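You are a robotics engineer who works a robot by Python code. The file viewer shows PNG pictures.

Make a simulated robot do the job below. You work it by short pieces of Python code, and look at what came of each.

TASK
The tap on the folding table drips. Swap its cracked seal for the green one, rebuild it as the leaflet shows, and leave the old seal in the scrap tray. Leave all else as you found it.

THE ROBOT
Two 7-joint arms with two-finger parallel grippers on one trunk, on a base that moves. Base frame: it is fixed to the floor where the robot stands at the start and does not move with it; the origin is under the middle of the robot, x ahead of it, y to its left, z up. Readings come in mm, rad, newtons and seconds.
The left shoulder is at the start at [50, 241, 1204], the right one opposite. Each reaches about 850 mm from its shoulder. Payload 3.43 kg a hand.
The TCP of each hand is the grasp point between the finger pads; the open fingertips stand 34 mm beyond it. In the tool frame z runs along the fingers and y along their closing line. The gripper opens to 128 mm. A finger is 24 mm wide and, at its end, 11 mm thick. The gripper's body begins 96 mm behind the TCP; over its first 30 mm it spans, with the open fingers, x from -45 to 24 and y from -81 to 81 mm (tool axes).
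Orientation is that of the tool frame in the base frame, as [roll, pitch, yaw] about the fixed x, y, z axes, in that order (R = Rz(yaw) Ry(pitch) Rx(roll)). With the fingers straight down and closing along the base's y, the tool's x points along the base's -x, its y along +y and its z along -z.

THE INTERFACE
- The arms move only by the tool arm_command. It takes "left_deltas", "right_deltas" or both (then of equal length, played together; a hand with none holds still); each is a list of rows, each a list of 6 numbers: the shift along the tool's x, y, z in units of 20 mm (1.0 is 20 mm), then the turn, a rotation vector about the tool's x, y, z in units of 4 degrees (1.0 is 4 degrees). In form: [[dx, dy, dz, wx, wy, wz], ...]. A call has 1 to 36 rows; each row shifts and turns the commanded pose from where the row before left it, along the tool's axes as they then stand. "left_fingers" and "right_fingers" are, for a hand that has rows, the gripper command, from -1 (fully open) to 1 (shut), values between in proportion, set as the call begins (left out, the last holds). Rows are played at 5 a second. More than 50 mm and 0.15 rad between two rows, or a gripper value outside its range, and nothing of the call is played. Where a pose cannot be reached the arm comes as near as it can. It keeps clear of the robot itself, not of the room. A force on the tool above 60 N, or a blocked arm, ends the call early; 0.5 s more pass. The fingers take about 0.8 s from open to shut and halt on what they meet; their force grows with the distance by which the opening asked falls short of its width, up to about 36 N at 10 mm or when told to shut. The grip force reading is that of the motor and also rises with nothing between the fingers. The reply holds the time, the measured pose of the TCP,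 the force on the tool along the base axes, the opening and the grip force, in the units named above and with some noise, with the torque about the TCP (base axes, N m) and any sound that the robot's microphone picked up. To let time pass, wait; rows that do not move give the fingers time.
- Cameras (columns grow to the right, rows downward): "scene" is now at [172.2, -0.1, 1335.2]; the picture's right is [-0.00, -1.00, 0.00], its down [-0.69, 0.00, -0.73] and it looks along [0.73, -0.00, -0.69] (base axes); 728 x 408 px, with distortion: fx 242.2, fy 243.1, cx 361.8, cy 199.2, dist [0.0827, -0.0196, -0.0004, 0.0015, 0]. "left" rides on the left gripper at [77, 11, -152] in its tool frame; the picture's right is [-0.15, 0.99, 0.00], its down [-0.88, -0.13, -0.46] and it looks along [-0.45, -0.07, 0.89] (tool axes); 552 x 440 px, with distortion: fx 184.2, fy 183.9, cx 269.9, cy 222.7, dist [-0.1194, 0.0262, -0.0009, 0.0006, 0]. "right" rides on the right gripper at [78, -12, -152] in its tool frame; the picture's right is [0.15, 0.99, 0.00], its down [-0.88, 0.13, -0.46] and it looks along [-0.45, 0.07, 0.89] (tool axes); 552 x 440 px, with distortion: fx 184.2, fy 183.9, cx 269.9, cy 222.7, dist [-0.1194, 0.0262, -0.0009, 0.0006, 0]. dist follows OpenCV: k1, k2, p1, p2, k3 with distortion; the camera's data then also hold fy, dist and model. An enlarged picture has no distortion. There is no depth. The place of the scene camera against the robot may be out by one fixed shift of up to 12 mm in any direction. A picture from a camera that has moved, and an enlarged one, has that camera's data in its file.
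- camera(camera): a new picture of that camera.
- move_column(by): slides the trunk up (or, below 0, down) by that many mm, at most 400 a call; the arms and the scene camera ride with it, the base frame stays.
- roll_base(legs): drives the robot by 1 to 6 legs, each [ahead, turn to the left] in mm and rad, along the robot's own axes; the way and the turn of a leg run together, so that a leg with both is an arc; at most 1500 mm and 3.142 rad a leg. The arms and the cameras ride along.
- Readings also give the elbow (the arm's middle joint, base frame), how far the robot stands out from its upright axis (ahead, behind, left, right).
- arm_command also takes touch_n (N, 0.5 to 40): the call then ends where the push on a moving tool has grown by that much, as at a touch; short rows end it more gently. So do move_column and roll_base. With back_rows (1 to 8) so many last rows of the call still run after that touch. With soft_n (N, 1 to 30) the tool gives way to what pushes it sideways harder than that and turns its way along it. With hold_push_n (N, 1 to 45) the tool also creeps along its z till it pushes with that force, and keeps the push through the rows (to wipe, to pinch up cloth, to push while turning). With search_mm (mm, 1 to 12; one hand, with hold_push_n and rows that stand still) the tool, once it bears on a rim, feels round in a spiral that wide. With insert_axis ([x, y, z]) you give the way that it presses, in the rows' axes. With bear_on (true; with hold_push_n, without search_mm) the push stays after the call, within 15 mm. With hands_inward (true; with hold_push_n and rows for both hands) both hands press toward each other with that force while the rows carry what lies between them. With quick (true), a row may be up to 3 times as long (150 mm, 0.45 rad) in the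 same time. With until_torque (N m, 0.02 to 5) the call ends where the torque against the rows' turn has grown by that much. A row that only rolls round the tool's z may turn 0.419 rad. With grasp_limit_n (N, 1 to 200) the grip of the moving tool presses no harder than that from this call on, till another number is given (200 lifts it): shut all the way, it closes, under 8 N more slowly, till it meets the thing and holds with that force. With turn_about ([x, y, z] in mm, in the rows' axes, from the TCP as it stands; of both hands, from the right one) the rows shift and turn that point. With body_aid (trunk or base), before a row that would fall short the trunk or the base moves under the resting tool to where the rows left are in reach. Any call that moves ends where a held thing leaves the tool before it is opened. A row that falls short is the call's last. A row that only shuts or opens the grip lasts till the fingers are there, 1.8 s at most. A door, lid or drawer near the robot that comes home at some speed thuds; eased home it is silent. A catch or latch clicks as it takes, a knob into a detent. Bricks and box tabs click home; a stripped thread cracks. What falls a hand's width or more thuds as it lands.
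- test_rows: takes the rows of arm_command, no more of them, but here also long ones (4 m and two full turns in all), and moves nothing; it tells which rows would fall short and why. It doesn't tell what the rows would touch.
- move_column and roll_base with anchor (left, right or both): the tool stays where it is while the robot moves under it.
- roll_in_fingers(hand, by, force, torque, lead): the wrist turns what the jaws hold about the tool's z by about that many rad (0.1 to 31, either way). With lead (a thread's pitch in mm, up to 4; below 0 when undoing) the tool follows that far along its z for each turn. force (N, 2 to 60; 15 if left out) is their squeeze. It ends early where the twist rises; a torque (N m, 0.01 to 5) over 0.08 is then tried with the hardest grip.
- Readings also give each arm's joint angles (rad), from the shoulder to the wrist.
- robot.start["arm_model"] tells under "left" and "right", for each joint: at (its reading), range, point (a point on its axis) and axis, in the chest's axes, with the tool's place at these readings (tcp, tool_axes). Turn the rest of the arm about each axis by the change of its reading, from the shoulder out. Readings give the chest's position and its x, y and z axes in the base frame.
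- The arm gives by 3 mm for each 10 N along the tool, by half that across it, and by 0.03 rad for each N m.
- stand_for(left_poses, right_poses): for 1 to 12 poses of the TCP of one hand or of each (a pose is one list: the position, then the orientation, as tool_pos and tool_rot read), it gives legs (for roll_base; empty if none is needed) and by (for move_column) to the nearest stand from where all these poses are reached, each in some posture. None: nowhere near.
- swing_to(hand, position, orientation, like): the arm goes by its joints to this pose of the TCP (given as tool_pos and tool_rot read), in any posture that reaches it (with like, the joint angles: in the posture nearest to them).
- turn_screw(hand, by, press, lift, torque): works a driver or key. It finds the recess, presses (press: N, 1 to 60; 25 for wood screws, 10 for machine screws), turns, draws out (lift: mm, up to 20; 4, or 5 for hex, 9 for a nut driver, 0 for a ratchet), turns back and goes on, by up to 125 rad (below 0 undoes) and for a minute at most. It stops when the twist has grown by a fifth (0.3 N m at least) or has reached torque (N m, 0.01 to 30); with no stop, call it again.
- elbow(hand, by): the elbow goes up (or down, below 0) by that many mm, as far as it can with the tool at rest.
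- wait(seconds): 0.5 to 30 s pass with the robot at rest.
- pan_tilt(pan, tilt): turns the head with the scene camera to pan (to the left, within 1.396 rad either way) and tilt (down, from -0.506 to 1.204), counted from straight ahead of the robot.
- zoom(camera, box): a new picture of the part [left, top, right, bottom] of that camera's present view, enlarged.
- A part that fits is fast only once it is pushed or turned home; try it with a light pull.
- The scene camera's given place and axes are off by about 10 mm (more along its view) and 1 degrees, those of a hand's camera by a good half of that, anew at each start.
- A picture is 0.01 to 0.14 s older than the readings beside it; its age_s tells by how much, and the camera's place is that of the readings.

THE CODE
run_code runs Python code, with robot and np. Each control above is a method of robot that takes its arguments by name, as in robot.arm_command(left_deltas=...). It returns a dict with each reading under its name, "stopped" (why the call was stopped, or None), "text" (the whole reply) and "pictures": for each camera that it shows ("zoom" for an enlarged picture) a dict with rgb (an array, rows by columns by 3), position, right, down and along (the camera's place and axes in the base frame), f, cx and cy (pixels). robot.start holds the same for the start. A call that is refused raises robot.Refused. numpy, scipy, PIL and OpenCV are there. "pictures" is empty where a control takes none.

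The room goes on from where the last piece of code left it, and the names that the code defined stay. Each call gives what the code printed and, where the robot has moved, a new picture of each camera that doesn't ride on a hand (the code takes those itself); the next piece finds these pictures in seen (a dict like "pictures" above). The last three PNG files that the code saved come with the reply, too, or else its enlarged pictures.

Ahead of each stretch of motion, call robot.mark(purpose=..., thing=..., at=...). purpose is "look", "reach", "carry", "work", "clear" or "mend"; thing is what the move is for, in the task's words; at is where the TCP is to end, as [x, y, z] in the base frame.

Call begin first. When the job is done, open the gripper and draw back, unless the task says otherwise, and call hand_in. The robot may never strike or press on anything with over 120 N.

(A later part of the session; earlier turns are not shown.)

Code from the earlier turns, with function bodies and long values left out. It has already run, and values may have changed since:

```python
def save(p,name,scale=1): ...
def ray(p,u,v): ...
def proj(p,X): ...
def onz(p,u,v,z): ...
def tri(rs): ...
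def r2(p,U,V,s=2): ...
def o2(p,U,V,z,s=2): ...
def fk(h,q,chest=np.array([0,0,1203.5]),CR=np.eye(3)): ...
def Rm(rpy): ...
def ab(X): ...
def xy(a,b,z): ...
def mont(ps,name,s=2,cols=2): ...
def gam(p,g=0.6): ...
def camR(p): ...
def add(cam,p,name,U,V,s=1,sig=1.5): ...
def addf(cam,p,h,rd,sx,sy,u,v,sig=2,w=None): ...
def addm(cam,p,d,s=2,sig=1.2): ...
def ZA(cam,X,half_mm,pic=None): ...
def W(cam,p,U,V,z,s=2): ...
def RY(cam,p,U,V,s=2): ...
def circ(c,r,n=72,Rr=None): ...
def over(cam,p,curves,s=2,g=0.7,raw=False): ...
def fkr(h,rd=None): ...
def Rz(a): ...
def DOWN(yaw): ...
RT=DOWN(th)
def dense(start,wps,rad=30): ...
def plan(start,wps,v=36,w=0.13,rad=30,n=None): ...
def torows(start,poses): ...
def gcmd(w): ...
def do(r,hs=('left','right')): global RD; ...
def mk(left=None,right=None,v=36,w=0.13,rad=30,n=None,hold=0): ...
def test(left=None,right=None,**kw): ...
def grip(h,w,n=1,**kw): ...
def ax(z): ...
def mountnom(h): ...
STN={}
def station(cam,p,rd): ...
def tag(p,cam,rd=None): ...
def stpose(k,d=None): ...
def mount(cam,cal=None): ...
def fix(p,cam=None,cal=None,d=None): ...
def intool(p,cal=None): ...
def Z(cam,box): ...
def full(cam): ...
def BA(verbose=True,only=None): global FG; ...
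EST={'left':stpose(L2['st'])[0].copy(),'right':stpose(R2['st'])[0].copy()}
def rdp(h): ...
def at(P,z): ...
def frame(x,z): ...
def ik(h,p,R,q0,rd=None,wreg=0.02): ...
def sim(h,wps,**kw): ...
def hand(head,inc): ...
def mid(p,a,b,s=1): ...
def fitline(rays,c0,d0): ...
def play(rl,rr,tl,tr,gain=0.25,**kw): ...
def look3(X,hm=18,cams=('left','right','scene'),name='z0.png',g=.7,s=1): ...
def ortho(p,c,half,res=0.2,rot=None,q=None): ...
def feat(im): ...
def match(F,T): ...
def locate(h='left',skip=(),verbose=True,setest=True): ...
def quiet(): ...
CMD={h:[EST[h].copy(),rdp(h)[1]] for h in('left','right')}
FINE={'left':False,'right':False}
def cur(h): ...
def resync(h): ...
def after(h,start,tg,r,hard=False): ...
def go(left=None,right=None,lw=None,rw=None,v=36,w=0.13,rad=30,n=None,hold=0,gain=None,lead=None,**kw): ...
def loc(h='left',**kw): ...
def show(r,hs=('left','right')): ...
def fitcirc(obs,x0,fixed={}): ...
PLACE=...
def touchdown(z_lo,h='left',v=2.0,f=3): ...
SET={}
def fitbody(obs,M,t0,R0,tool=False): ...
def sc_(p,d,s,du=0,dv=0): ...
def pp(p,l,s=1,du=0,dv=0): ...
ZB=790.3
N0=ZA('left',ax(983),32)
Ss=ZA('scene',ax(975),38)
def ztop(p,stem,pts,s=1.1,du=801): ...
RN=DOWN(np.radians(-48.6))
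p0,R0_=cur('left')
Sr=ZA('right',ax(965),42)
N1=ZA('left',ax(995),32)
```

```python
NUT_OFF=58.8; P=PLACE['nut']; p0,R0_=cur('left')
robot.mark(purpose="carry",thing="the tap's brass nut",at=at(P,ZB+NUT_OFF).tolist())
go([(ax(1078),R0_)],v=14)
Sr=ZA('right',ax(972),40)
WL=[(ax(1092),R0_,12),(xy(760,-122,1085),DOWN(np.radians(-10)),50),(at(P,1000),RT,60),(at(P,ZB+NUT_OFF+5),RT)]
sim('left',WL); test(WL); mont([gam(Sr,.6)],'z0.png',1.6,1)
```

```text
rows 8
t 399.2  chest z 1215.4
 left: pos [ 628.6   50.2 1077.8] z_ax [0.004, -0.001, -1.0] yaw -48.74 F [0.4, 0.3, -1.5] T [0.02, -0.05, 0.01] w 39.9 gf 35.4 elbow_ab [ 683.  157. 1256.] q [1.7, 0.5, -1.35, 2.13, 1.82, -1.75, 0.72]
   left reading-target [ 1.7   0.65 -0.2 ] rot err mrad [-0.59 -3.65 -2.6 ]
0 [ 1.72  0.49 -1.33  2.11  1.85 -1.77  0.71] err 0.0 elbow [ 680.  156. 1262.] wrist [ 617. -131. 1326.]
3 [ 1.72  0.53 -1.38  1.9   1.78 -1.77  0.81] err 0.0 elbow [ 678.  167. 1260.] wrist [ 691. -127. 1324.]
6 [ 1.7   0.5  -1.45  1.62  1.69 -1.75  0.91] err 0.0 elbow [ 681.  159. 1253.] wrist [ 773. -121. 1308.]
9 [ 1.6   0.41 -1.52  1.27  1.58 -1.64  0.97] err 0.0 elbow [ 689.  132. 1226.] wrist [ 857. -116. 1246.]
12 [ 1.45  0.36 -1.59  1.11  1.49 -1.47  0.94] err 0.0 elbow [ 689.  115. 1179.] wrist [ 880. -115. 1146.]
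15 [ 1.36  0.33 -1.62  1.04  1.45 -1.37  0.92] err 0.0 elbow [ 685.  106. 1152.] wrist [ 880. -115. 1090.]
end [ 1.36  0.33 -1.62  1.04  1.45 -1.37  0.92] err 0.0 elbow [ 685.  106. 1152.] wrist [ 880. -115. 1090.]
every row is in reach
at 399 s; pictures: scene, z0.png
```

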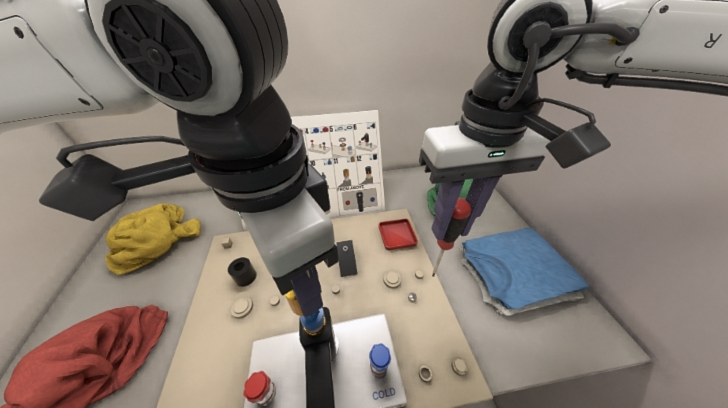

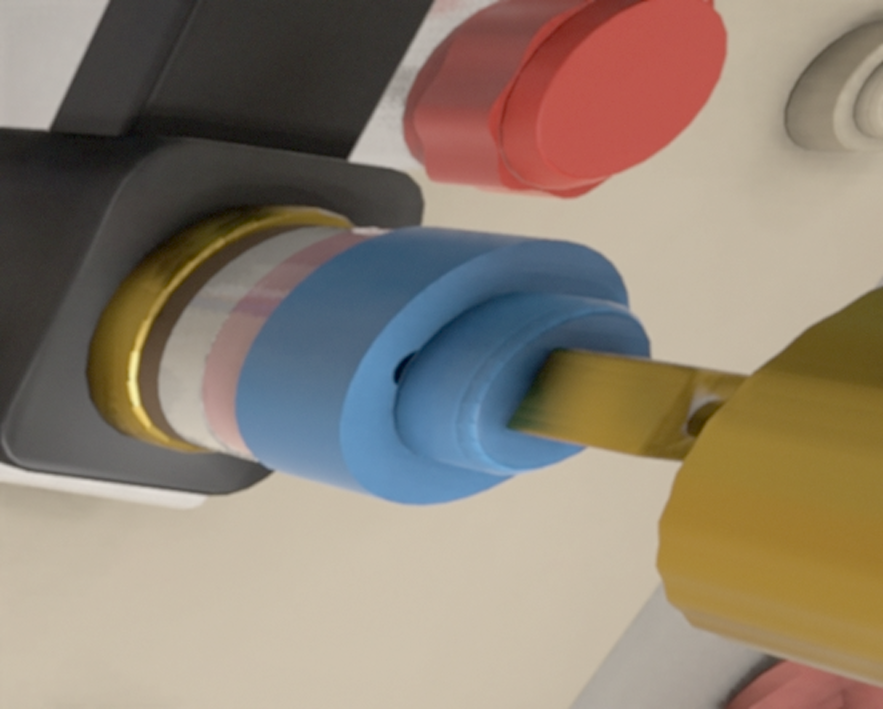

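```python
go(WL)
r=touchdown(ZB+NUT_OFF-5)
if r['stopped']:
    SET['nut']=dict(cmd=cur('left'),pic_held=ZA('left',at(P,835),32))
    robot.mark(purpose="clear",thing="the tap's brass nut",at=at(P,930).tolist())
    grip('left',54); SET['nut']['pic']=ZA('left',at(P,835),32)
    Ss=ZA('scene',ax(968),30); Sr=ZA('right',ax(960),30)
    mont([gam(SET['nut']['pic_held'],.6),gam(SET['nut']['pic'],.6)],'z0.png',.8); save(gam(Sr,.7),'z1.png',2); save(gam(Ss,.7),'z2.png',2)
```

```text
rows 16
t 402.7  chest z 1204.4
 left: pos [875.9 140.9 853.5] z_ax [0.001, 0.002, -1.0] yaw 16.54 F [0.4, 0.8, -0.9] T [0.02, -0.02, 0.0] w 39.9 gf 35.9 elbow_ab [ 687.  109. 1153.] q [1.39, 0.33, -1.65, 1.06, 1.48, -1.37, 0.92]
   left reading-target [-0.28 -0.3  -0.6 ] rot err mrad [ 1.81 -0.5  -1.13]
rows 8
t 404.5 STOPPED: stopped in row 7 (left hand): the force on the tool changed by as much as was asked; the commanded pose now lies on the row's line, as far along as the tool got chest z 1204.3
 left: pos [875.9 142.3 847.9] z_ax [-0.001, 0.001, -1.0] yaw 16.54 F [-1.1, -0.1, -0.1] T [-0.01, -0.02, -0.05] w 39.9 gf 36.1 elbow_ab [ 688.  109. 1147.] q [1.38, 0.33, -1.65, 1.05, 1.48, -1.36, 0.92]
   left reading-target [-0.22  1.16  3.8 ] rot err mrad [ 0.97  1.49 -0.96]
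t 405.3  chest z 1204.4
 left: pos [876.  142.3 847.9] z_ax [-0.001, 0.001, -1.0] yaw 16.54 F [-0.2, -0.3, 0.1] T [-0.01, -0.02, -0.01] w 53.9 gf 0.1 elbow_ab [ 688.  109. 1147.] q [1.38, 0.33, -1.65, 1.05, 1.48, -1.36, 0.92]
at 405 s; pictures: scene, z0.png, z1.png, z2.png
```

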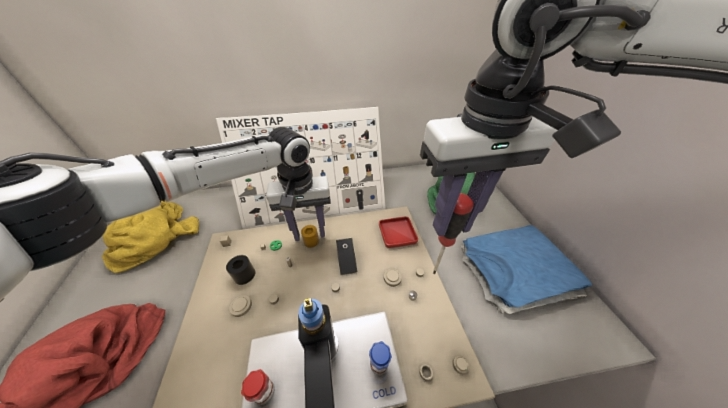

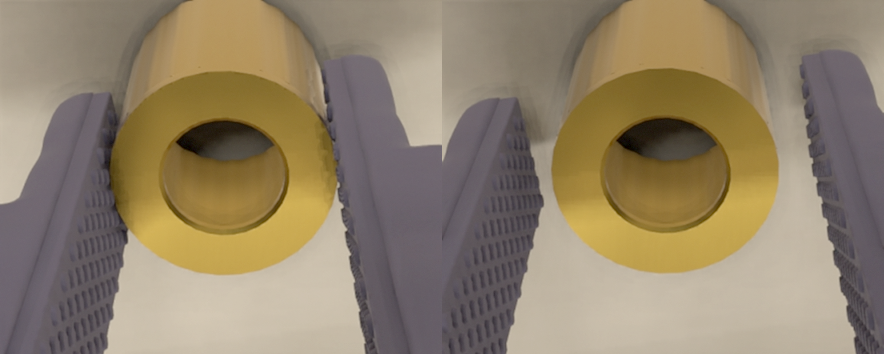

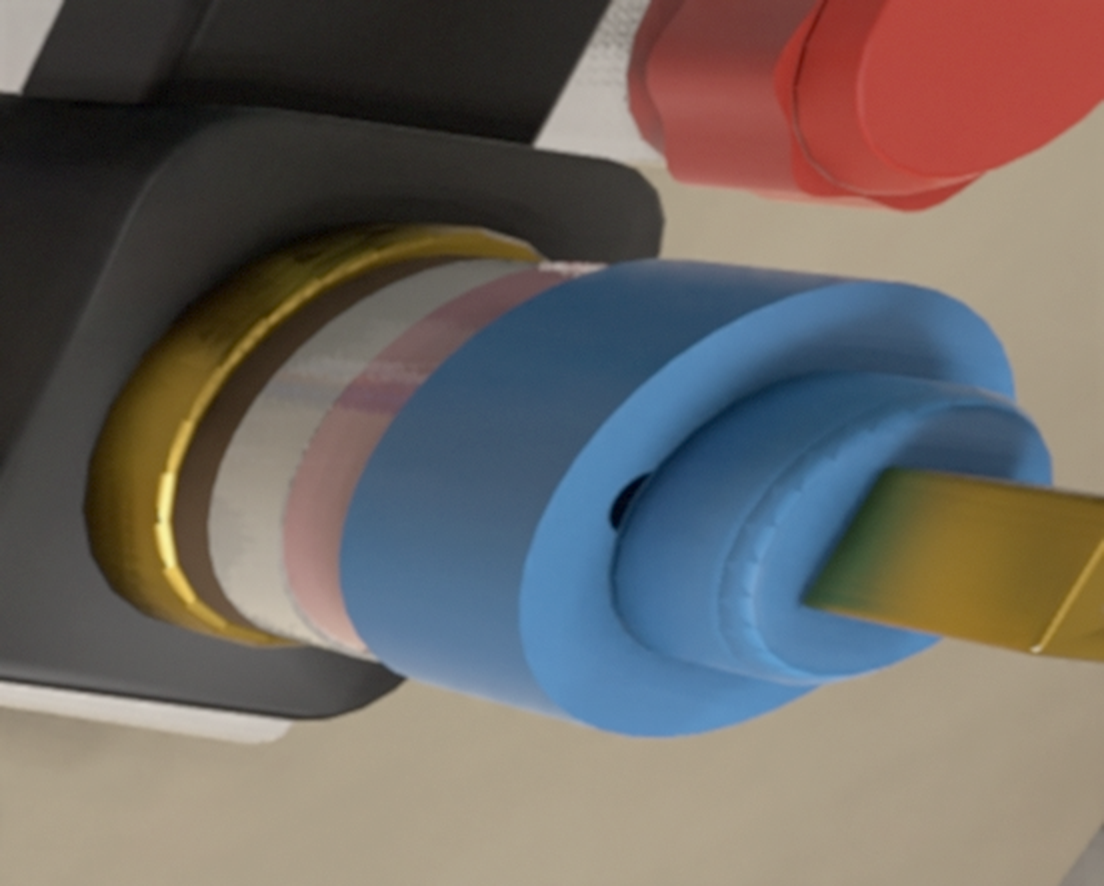

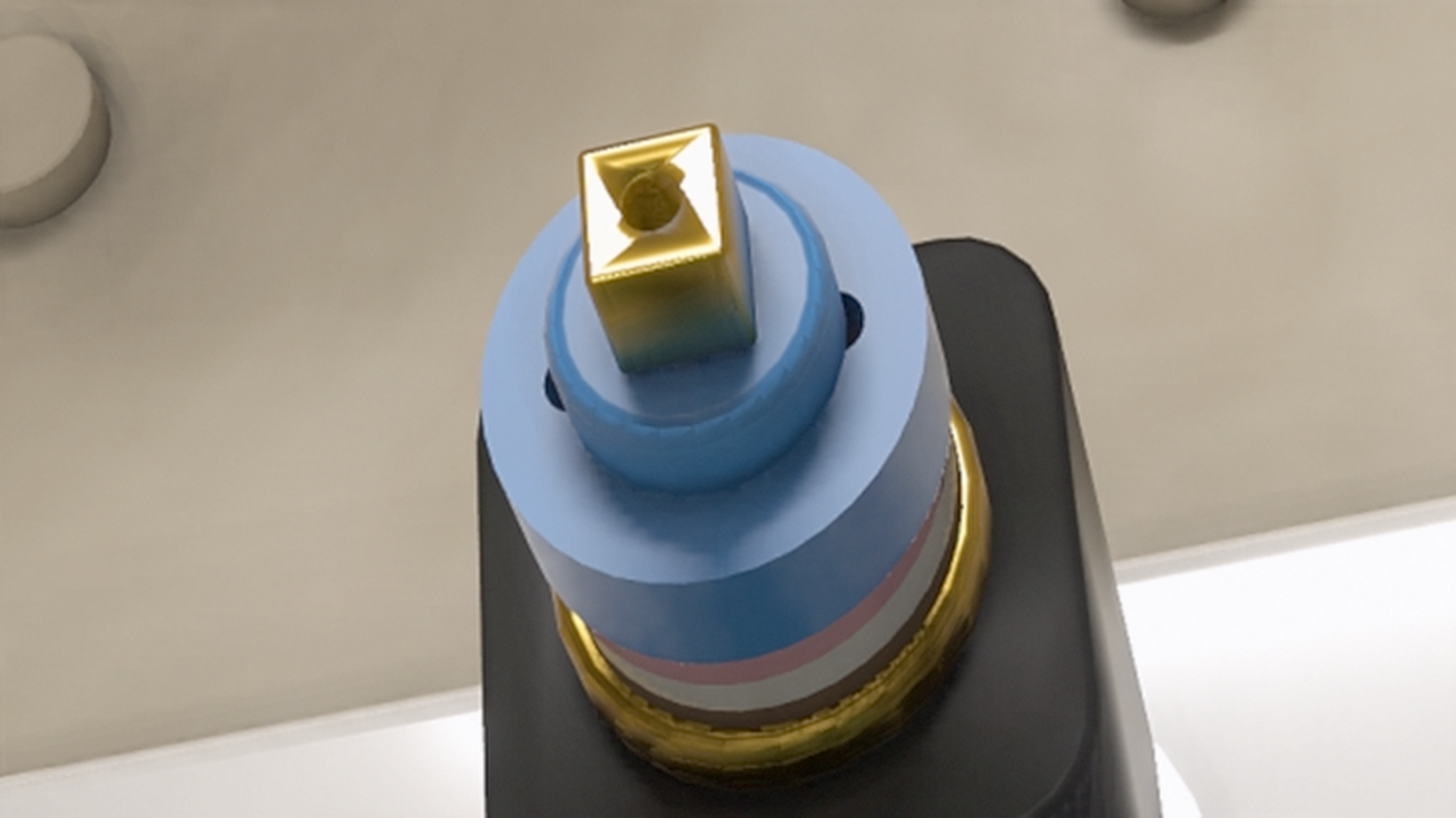

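```python
STACK0=(Ss,Sr)
loc('right'); FINE['right']=False
def fc(name,r_pts,s_pts,z0,r0,fixed={}):
    x,e=fitcirc(pp(Sr,r_pts,2)+pp(Ss,s_pts,2),[626.9,49.5,z0,r0],fixed); print(name,x,'max res',np.abs(e).max().round(2)); return x
x=fc('cart shoulder',[(520,620),(560,478),(660,368),(790,295),(890,281),(985,320),(660,738),(560,712),(780,705)],[(481,385),(520,255),(750,133),(870,175),(927,320),(870,470),(660,583),(540,540),(780,548)],976,16)
fx={0:x[0],1:x[1]}
fc('cart bottom',[(340,570),(365,465),(440,365),(550,290),(355,628)],[(700,663),(620,650),(800,640),(880,583)],960,16,fx)
fc('cart bottom r',[(340,570),(365,465),(440,365),(550,290),(355,628)],[(700,663),(620,650),(800,640),(880,583)],960,16,{**fx,3:x[3]})
fc('pink bottom',[(285,545),(305,450),(380,355),(480,285),(300,605)],[(720,685),(650,675),(800,666),(880,612)],954,15.5,fx)
fc('white bottom',[(208,525),(228,440),(290,358),(400,282),(222,580)],[(740,711),(670,698),(820,688),(890,635)],947,15.5,fx)
fc('seal bottom',[(175,510),(195,430),(270,335),(370,275),(188,570)],[(740,729),(670,715),(830,702),(900,648)],944,15.5,fx)
fc('seat bottom',[(86,500),(110,410),(180,315),(280,245),(100,565),(150,615)],[(750,789),(670,772),(860,760),(950,670),(991,530)],936,17.5,fx)
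```

```text
locate right [ 757.26 -152.33 1063.27] (reading [ 756.9 -151.5 1062.9] EST [ 754.78 -150.82 1064.55] ) n 3 rms mm 0.84 z_ax [-0.001, -0.0033, -1.0]
cart shoulder [627.48  49.68 978.34  16.59] max res 0.57
cart bottom [627.48  49.68 962.58  16.67] max res 0.26
cart bottom r [627.48  49.68 962.45  16.59] max res 0.31
pink bottom [627.48  49.68 956.12  15.94] max res 0.34
white bottom [627.48  49.68 947.25  14.8 ] max res 0.24
seal bottom [627.48  49.68 943.75  14.89] max res 0.25
seat bottom [627.48  49.68 936.7   17.05] max res 0.16
at 405 s; pictures: 599_zoom.png, 600_zoom.png, 601_zoom.png
```

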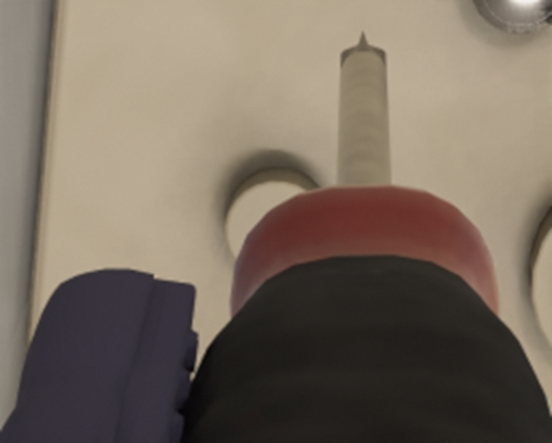

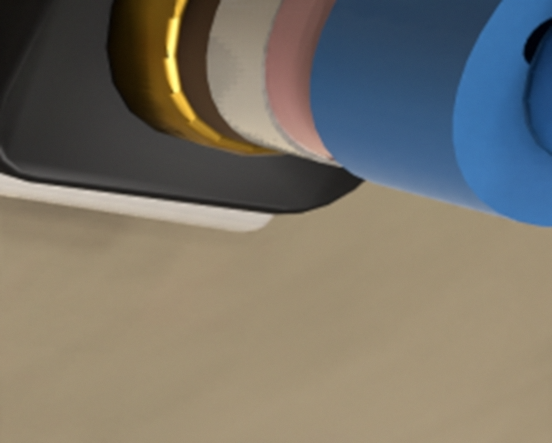

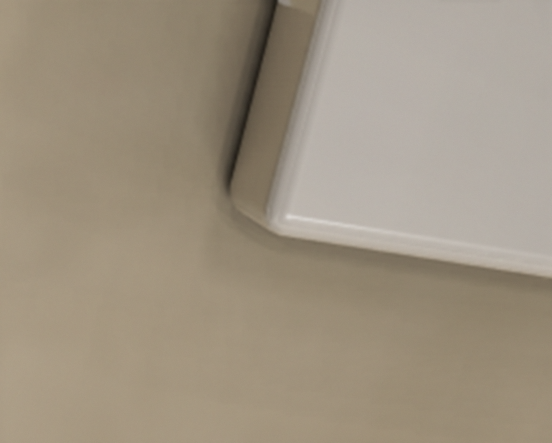

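```python
STN[Sr['st']]['d']=np.zeros(6)
robot.mark(purpose="reach",thing="the tap's cartridge",at=ax(999).tolist())
go([(at(P,980),RT,60),(xy(730,-125,1080),RT,50),(ax(1085),RT,25),(ax(1012),RT)],lw=48)
loc()
go([(ax(999),RT)],v=6)
grip('left',0); loc(); CART_GRIP=EST['left'].copy(); FINE['left']=False
CART_P0=ZA('left',ax(982),28); mont([gam(CART_P0,.8)],'z0.png',1.5,1)
```

```text
rows 16
t 408.8  chest z 1202.6
 left: pos [ 625.2   49.8 1012.5] z_ax [-0.002, 0.002, -1.0] yaw 16.54 F [-1.2, -0.1, 0.3] T [0.02, -0.01, 0.01] w 47.9 gf 0.0 elbow_ab [ 679.  159. 1236.] q [1.68, 0.51, -1.52, 2.19, 1.71, -1.61, 1.86]
   left reading-target [-1.7   0.25  0.5 ] rot err mrad [ 2.2   1.7  -1.13]
locate left [ 625.15   50.11 1011.84] (reading [ 625.2   49.8 1012.5] EST [ 626.56   49.6  1012.1 ] ) n 12 rms mm 0.08 z_ax [-0.0003, 0.0029, -1.0]
rows 5
t 410.1  chest z 1202.5
 left: pos [627.5  47.4 999.5] z_ax [0.001, 0.002, -1.0] yaw 16.54 F [-0.4, 0.0, 0.5] T [0.0, -0.02, 0.0] w 47.9 gf 0.0 elbow_ab [ 682.  162. 1227.] q [1.66, 0.51, -1.54, 2.18, 1.68, -1.59, 1.86]
   left reading-target [ 0.6  -2.15  0.5 ] rot err mrad [ 1.81 -0.5  -1.13]
t 411.2  chest z 1202.5
 left: pos [627.4  49.9 999.2] z_ax [0.0, 0.003, -1.0] yaw 16.54 F [-0.6, 0.6, 0.1] T [0.01, 0.02, 0.0] w 31.6 gf 35.8 elbow_ab [ 682.  162. 1227.] q [1.66, 0.51, -1.54, 2.18, 1.68, -1.59, 1.86]
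locate left [627.93  49.1  999.44] (reading [627.4  49.9 999.2] EST [628.15  48.71 999.31] ) n 12 rms mm 0.09 z_ax [0.0012, 0.003, -1.0]
at 411 s; pictures: scene, z0.png
```

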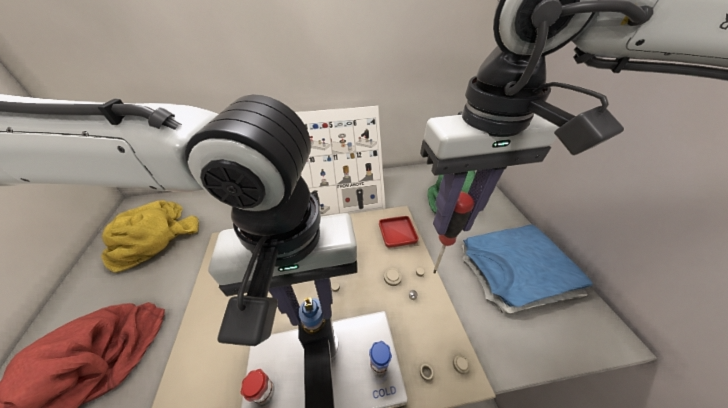

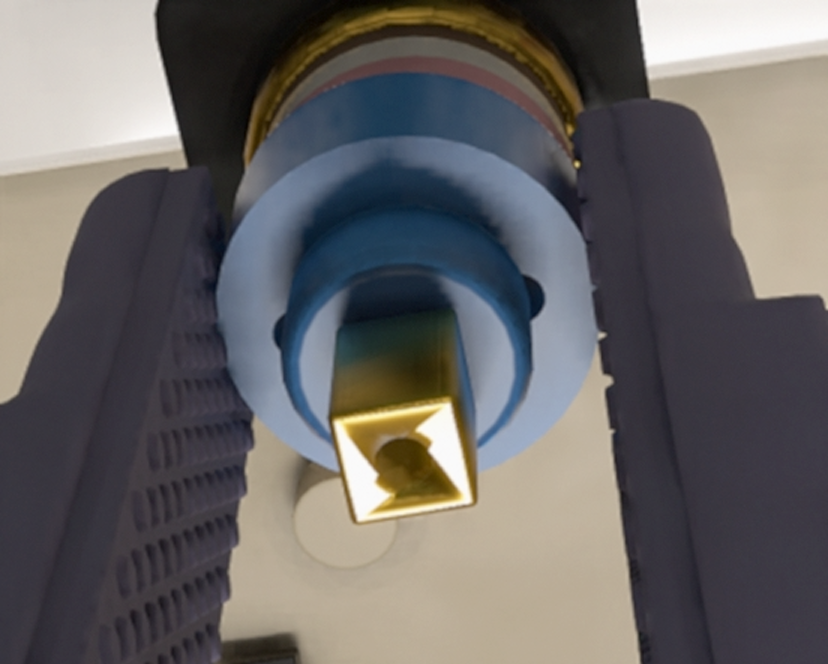

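```python
robot.mark(purpose="work",thing="the tap's cartridge",at=ax(1024).tolist())
p0,R0_=cur('left')
r=go([(p0+[0,0,25],R0_)],v=5,touch_n=22)
loc(); CART_HOV=EST['left'].copy(); FINE['left']=False
CART_P1=ZA('left',ax(995),34); Sr=ZA('right',ax(968),34); mont([gam(CART_P1,.8),gam(Sr,.7)],'z0.png',1.4)
```

```text
rows 8
t 413.2  chest z 1202.5
 left: pos [ 629.4   50.3 1025.2] z_ax [-0.002, 0.002, -1.0] yaw 16.54 F [-0.9, 0.1, 0.0] T [-0.02, -0.04, 0.01] w 31.6 gf 35.8 elbow_ab [ 681.  162. 1241.] q [1.7, 0.51, -1.49, 2.17, 1.74, -1.63, 1.85]
   left reading-target [1.25 1.59 0.89] rot err mrad [ 1.93  1.77 -0.96]
locate left [ 628.66   49.5  1024.81] (reading [ 629.4   50.3 1025.2] EST [ 628.4    49.03 1024.49] ) n 12 rms mm 0.07 z_ax [0.0001, 0.0026, -1.0]
at 413 s; pictures: scene, z0.png
```

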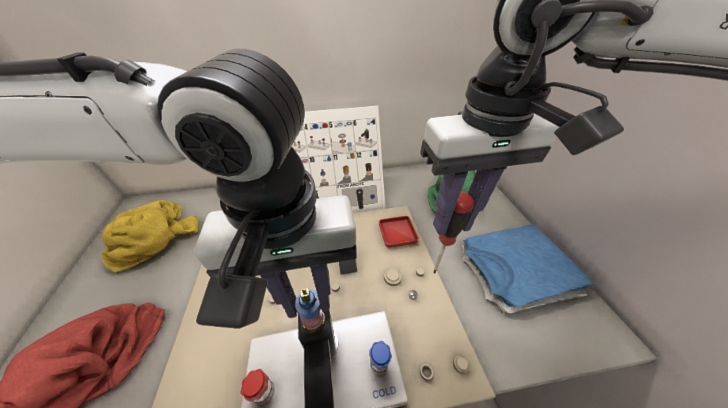

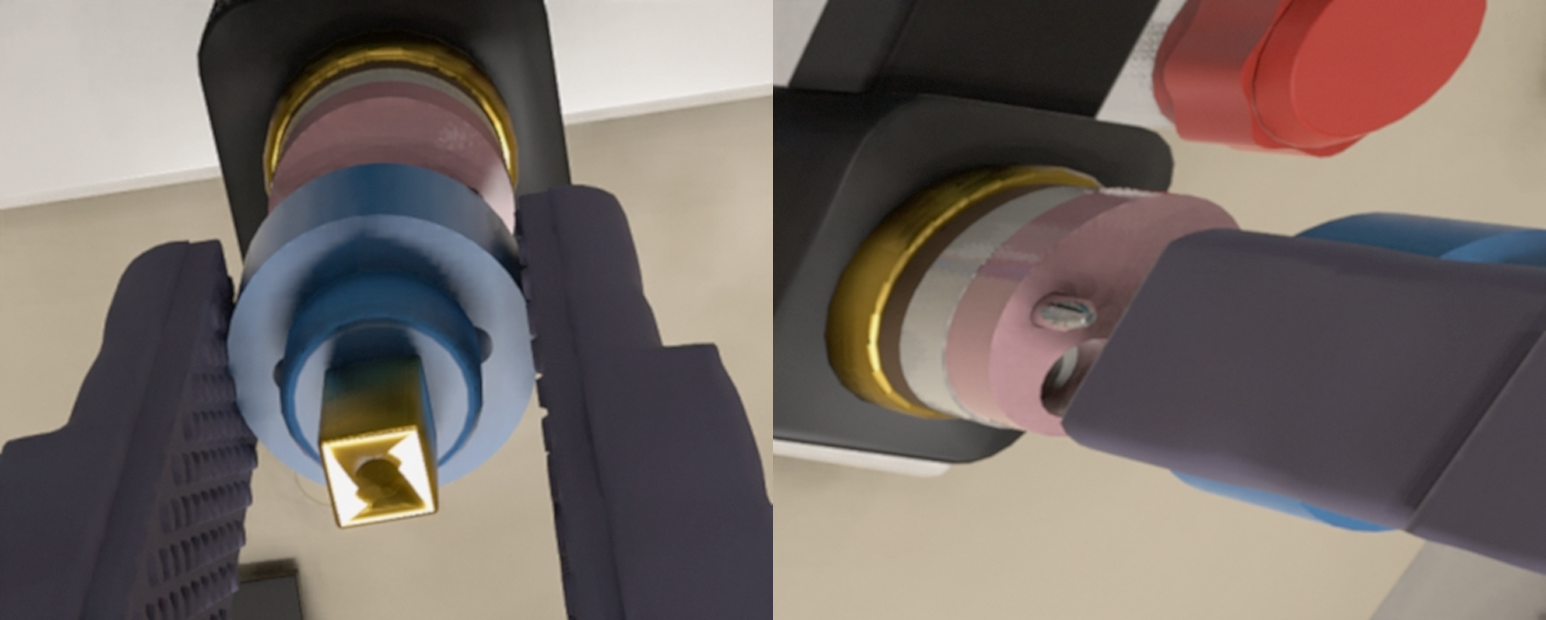

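```python
CART_OFF=36.9; PLACE['cart']=xy(684,62,0)[:2]; P=PLACE['cart']
WL=[(xy(655,-40,1025),RT,40),(at(P,960),RT,60),(at(P,ZB+CART_OFF+5),RT)]
sim('left',WL)
robot.mark(purpose="carry",thing="the tap's cartridge",at=at(P,ZB+CART_OFF).tolist())
go(WL,v=32)
r=touchdown(ZB+CART_OFF-4.5)
if r['stopped']:
    SET['cart']=dict(cmd=cur('left'),pic_held=ZA('left',at(P,810),28))
    robot.mark(purpose="clear",thing="the tap's cartridge",at=at(P,930).tolist())
    grip('left',46); SET['cart']['pic']=ZA('left',at(P,810),28)
    Ss=ZA('scene',ax(960),22); Sr=ZA('right',ax(956),25)
    mont([gam(SET['cart']['pic_held'],.6),gam(SET['cart']['pic'],.6)],'z0.png',.8); save(gam(Sr,.7),'z1.png',2); save(gam(Ss,.7),'z2.png',2)
```

```text
0 [ 1.7   0.55 -1.49  2.18  1.75 -1.63  1.83] err 0.0 elbow [ 678.  174. 1239.] wrist [ 621. -121. 1261.]
3 [ 1.67  0.9  -1.49  2.25  1.72 -1.65  1.55] err 0.0 elbow [ 631.  267. 1224.] wrist [ 657.  -31. 1252.]
6 [ 1.54  1.17 -1.58  2.25  1.54 -1.55  1.26] err 0.0 elbow [ 571.  328. 1198.] wrist [ 680.   48. 1191.]
9 [ 1.35  1.17 -1.72  2.17  1.29 -1.33  1.22] err 0.0 elbow [ 568.  329. 1169.] wrist [ 684.   62. 1093.]
end [ 1.3   1.15 -1.75  2.13  1.24 -1.28  1.23] err 0.0 elbow [ 571.  325. 1161.] wrist [ 684.   62. 1068.]
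rows 13
t 416.1  chest z 1208.6
 left: pos [636.4 253.8 832.9] z_ax [-0.001, 0.001, -1.0] yaw 16.54 F [0.8, -0.6, -0.2] T [0.01, -0.01, 0.02] w 31.6 gf 35.3 elbow_ab [ 568.  324. 1160.] q [1.28, 1.14, -1.74, 2.13, 1.23, -1.28, 1.23]
   left reading-target [-1.38 -1.03  0.7 ] rot err mrad [ 1.24  1.41 -1.13]
rows 8
t 417.8 STOPPED: stopped in row 6 (left hand): the force on the tool changed by as much as was asked; the commanded pose now lies on the row's line, as far along as the tool got chest z 1208.6
 left: pos [636.9 255.2 827.8] z_ax [-0.001, 0.001, -1.0] yaw 16.54 F [0.3, 0.3, 0.3] T [0.0, -0.01, 0.02] w 31.6 gf 36.0 elbow_ab [ 570.  324. 1159.] q [1.26, 1.14, -1.74, 2.12, 1.22, -1.27, 1.23]
   left reading-target [-0.6   0.58  5.1 ] rot err mrad [ 1.06  1.2  -0.96]
t 418.4  chest z 1208.6
 left: pos [636.9 255.2 827.8] z_ax [-0.001, 0.001, -1.0] yaw 16.54 F [-0.7, 0.2, 0.2] T [0.02, 0.0, 0.02] w 45.5 gf 0.0 elbow_ab [ 570.  324. 1159.] q [1.26, 1.14, -1.74, 2.12, 1.22, -1.27, 1.23]
at 418 s; pictures: scene, z0.png, z1.png, z2.png
```

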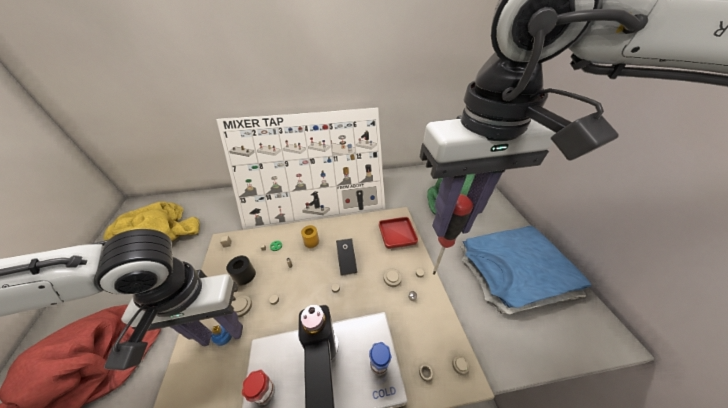

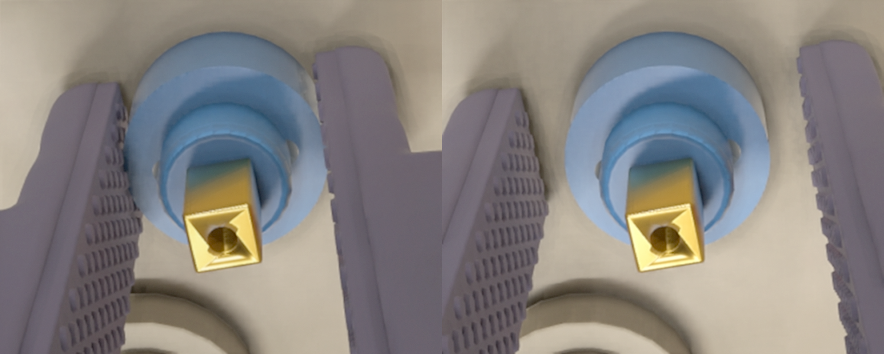

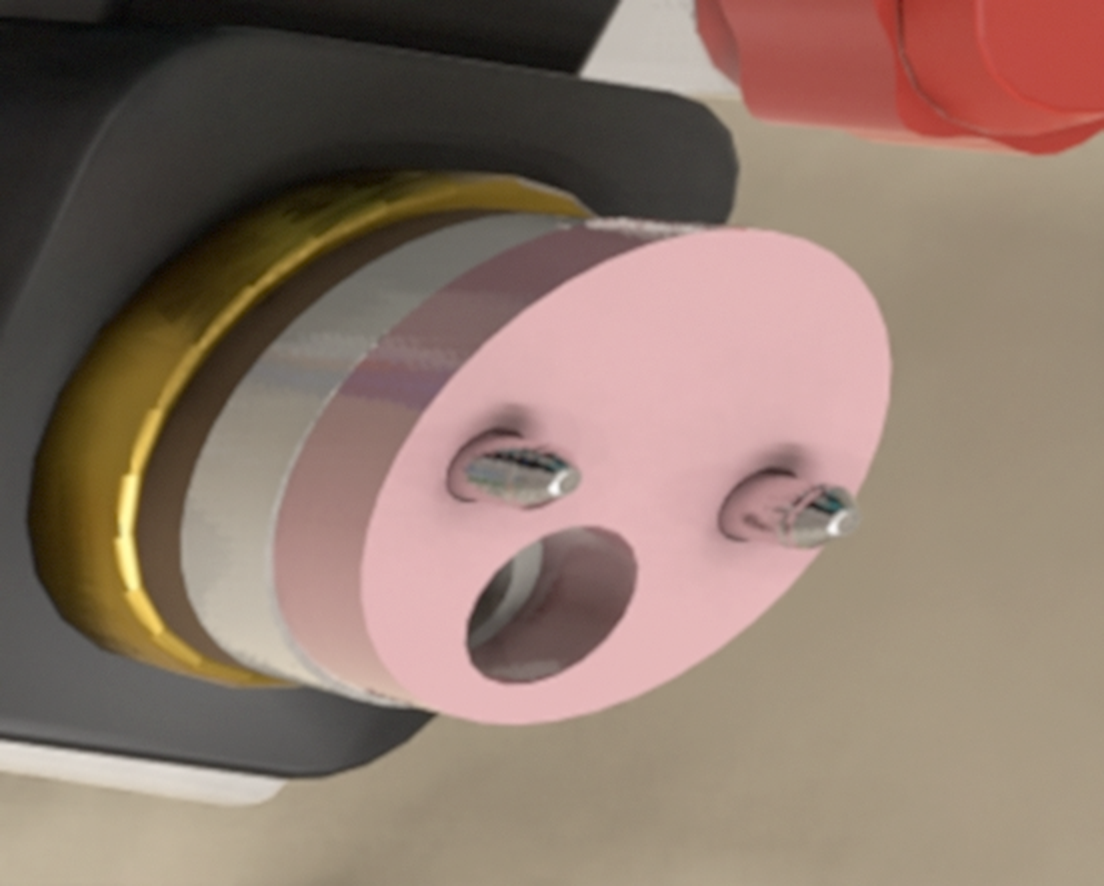

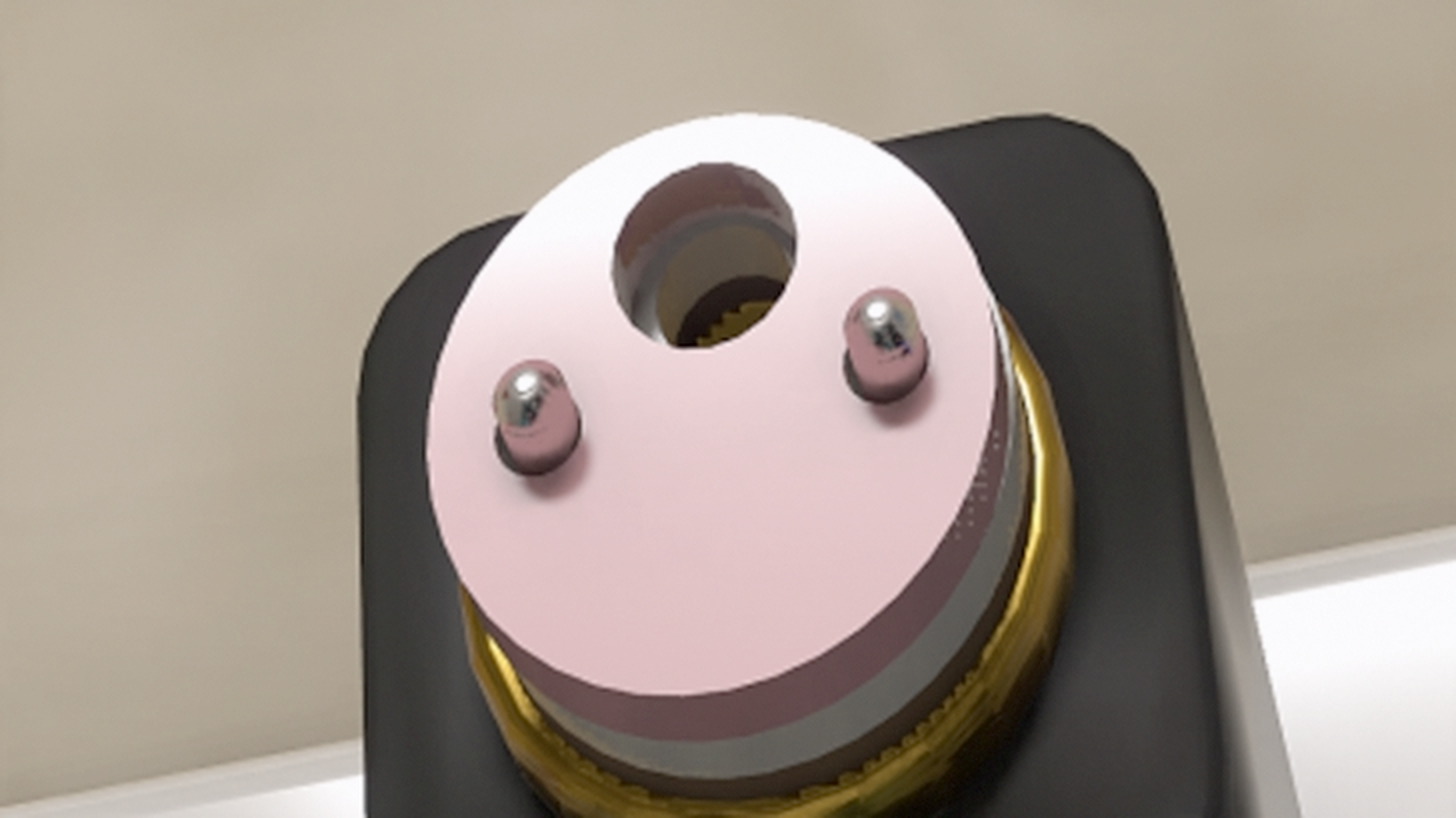

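```python
PINK0=(Ss,Sr)
pR=tri([RY(None,Sr,564,483),RY(None,Ss,878,310)]); pL=tri([RY(None,Sr,846,522),RY(None,Ss,524,383)])
print('pin tips',pR,pL,ab(pR[0]),ab(pL[0]),np.linalg.norm(pR[0]-pL[0]),np.degrees(np.arctan2(-(pL[0]-pR[0])[0],(pL[0]-pR[0])[1])))
x=fc('pink top',[(360,590),(395,465),(500,325),(640,248),(760,229),(870,290),(891,370),(760,620),(520,724),(410,695)],[(427,440),(470,280),(600,152),(755,113),(900,160),(995,360),(940,540),(800,665),(670,695),(500,635)],962.5,15.5)
fx={0:x[0],1:x[1],3:x[3]}
fc('pink bottom',[(274,560),(295,455),(380,340),(500,255),(300,645)],[(700,741),(620,730),(800,718),(920,630)],955,15.5,fx)
fc('white bottom',[(181,530),(205,430),(280,335),(400,248),(215,640)],[(720,779),(630,765),(820,757),(940,668)],948,15.5,fx)
fc('seal bottom',[(138,520),(160,430),(250,305),(350,240),(165,618)],[(730,799),(640,785),(830,778),(960,672)],944,15.5,fx)
fc('seat bottom',[(29,510),(60,400),(160,270),(280,198),(50,585),(100,648)],[(1074,520),(1040,660),(940,785)],936,17.5,{0:x[0],1:x[1]})
print('hole dia',np.linalg.norm(W(None,Ss,494,440,x[2])-W(None,Ss,582,428,x[2])),'pin dia',np.linalg.norm(W(None,Ss,495,408,967)-W(None,Ss,569,398,967)))
quiet()
```

```text
pin tips (array([630.93,  41.02, 968.05]), [0.4, 0.4]) (array([625.07,  59.31, 968.07]), [0.3, 0.3]) [ 616.36 -140.93  968.05] [ 615.96 -121.74  968.07] 19.202400258316587 17.78036698587985
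pink top [627.7   50.49 961.97  15.6 ] max res 0.54
pink bottom [627.7   50.49 955.11  15.6 ] max res 0.52
white bottom [627.7   50.49 947.85  15.6 ] max res 0.79
seal bottom [627.7   50.49 944.12  15.6 ] max res 0.59
seat bottom [627.7   50.49 936.88  17.3 ] max res 0.82
hole dia 4.791704217341545 pin dia 3.9879641582882037
at 418 s; pictures: q.png
```

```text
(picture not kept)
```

```python
robot.mark(purpose="reach",thing="the tap's pink disc",at=ax(991).tolist())
go([(at(P,950),RT,60),(xy(650,-50,1040),RT,50),(ax(1050),RT,22),(ax(1003),RT)],lw=44)
loc()
go([(ax(991.0)+[-.4,.3,0],RT)],v=6)
loc()
PINK_PA=ZA('left',ax(961),24); mont([gam(PINK_PA,.8)],'z0.png',2,1)
```

```text
rows 13
t 421.2  chest z 1209.7
 left: pos [ 627.8   48.8 1001.8] z_ax [-0.004, 0.002, -1.0] yaw 16.71 F [-0.7, -0.4, -0.5] T [0.01, 0.0, 0.01] w 43.6 gf 0.0 elbow_ab [ 682.  161. 1228.] q [1.63, 0.51, -1.53, 2.18, 1.66, -1.6, 1.86]
   left reading-target [ 0.9  -0.75 -1.2 ] rot err mrad [1.62 3.62 1.86]
locate left [ 627.38   48.48 1001.44] (reading [ 627.8   48.8 1001.8] EST [ 627.08   49.4  1002.76] ) n 12 rms mm 0.09 z_ax [-0.0025, 0.0014, -1.0]
rows 4
t 422.3  chest z 1209.7
 left: pos [627.   50.8 991.8] z_ax [-0.002, -0.0, -1.0] yaw 16.71 F [-0.2, -0.1, -0.6] T [0.02, 0.01, -0.01] w 43.6 gf 0.0 elbow_ab [ 680.  168. 1222.] q [1.61, 0.52, -1.54, 2.19, 1.63, -1.59, 1.86]
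   left reading-target [0.5  0.95 0.8 ] rot err mrad [-0.01  2.09  1.87]
locate left [626.63  50.73 992.14] (reading [627.   50.8 991.8] EST [626.36  50.77 992.22] ) n 12 rms mm 0.11 z_ax [-0.0, -0.0006, -1.0]
at 422 s; pictures: scene, z0.png
```

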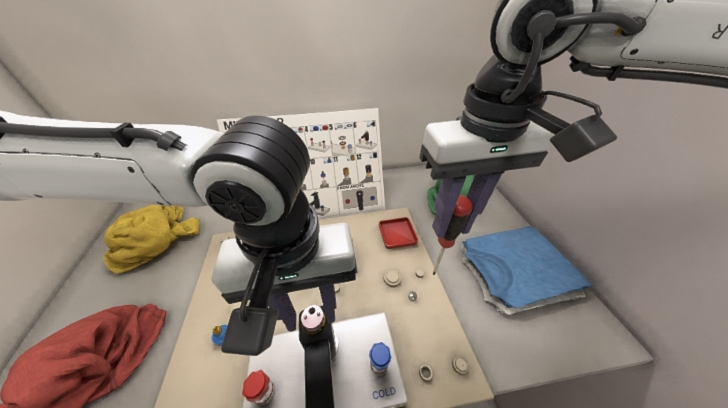

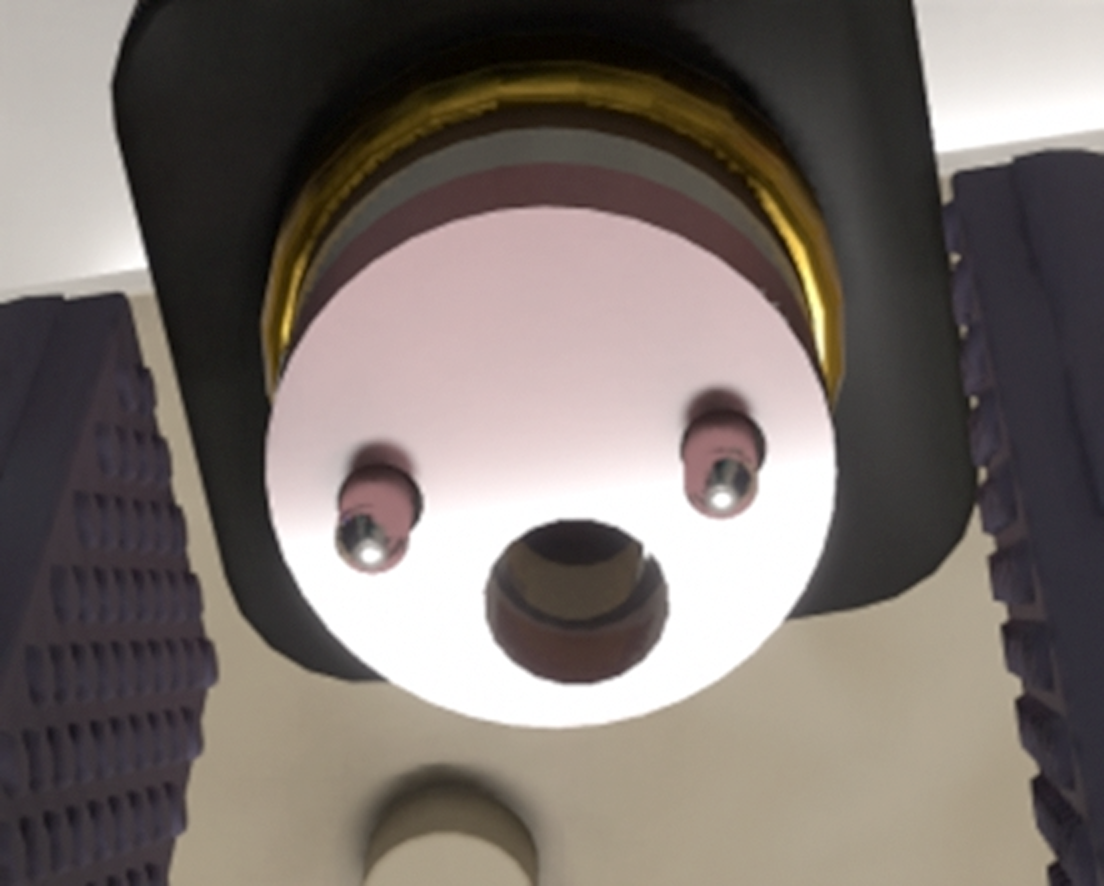

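```python
def loc(h='left',g=0.7,**kw):
    c=CMD[h][0].copy(); x=locate(h,verbose=False,**kw); FINE[h]=False
    if x is not None:
        print('loc',h,x[0],'true-CMD',x[0]-c,'z_ax',x[1][:,2].round(4).tolist(),'yaw',round(np.degrees(np.arctan2(-x[1][1,0],-x[1][0,0])),2))
        CMD[h][0]=c+g*(x[0]-c)
    return x
x,e=fitcirc(pp(PINK_PA,[(550,206),(836,450),(555,728),(265,465),(345,285),(755,275),(760,645),(350,655)],2),[627,49.5,962,15.6],{2:962}); print('pink own',x,e)
tR,tL=W(None,PINK_PA,370,551,968),W(None,PINK_PA,722,495,968); print('pins',tR,tL,(tR+tL)/2,np.linalg.norm(tR-tL),np.degrees(np.arctan2(-(tL-tR)[0],(tL-tR)[1])))
hR,hL=W(None,PINK_PA,379,501,962),W(None,PINK_PA,724,449,962); print('holes',(hR+hL)/2,np.linalg.norm(hR-hL),np.degrees(np.arctan2(-(hL-hR)[0],(hL-hR)[1])))
print('all cams',tri([RY(None,PINK_PA,370,551),RY(None,PINK0[1],564,483),RY(None,PINK0[0],878,310)]))
quiet()
```

```text
pink own [627.88  49.85 962.    15.77] [-0.11 -0.11 -0.   -0.04 -0.12  0.33 -0.14  0.18]
pins [630.95  40.51 968.  ] [625.08  58.75 968.  ] [628.02  49.63 968.  ] 19.163537430275916 17.82798662675924
holes [627.89  49.81 962.  ] 19.23444810571122 17.26973280794281
all cams (array([630.88,  40.76, 968.3 ]), [0.3, 0.5, 0.3])
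at 422 s; pictures: q.png
```

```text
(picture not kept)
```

```python
PIN=np.array([627.95,49.7]); RP=DOWN(np.radians(17.4))
go([(at(PIN,991),RP)],v=2,lw=0,hold=1)
loc(); PINK_GRIP=EST['left'].copy(); PINK_P0=ZA('left',at(PIN,961),24)
robot.mark(purpose="work",thing="the tap's pink disc",at=at(PIN,1012).tolist())
r=go([(at(PIN,1012),RP)],v=4.5,touch_n=15)
loc(); PINK_HOV=EST['left'].copy()
PINK_P1=ZA('left',at(PIN,975),28); Sr=ZA('right',at(PIN,960),30); mont([gam(PINK_P0,.8),gam(PINK_P1,.8),gam(Sr,.7)],'z0.png',1.1,3)
```

```text
rows 4
t 423.4  chest z 1209.7
 left: pos [627.9  50.8 991.3] z_ax [-0.004, -0.001, -1.0] yaw 17.34 F [-0.6, -0.2, 0.0] T [0.0, 0.0, -0.02] w 29.4 gf 35.7 elbow_ab [ 680.  165. 1222.] q [1.61, 0.52, -1.54, 2.18, 1.63, -1.59, 1.87]
   left reading-target [-0.05  1.1   0.3 ] rot err mrad [-0.63  3.99 -1.1 ]
loc left [628.64  50.53 991.2 ] true-CMD [0.91 0.58 0.08] z_ax [-0.0029, -0.0015, -1.0] yaw 17.39
rows 7
t 425.2  chest z 1209.7
 left: pos [ 629.2   50.2 1010.8] z_ax [-0.002, -0.002, -1.0] yaw 17.45 F [0.4, 0.2, -0.3] T [0.01, -0.04, -0.01] w 29.4 gf 36.1 elbow_ab [ 681.  162. 1230.] q [1.64, 0.51, -1.5, 2.18, 1.68, -1.62, 1.87]
   left reading-target [ 1.25  0.5  -1.2 ] rot err mrad [-2.42  2.39  0.91]
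loc left [ 628.07   49.64 1011.43] true-CMD [-0.13 -0.16 -0.33] z_ax [-0.001, -0.0015, -1.0] yaw 17.43
at 425 s; pictures: scene, z0.png
```

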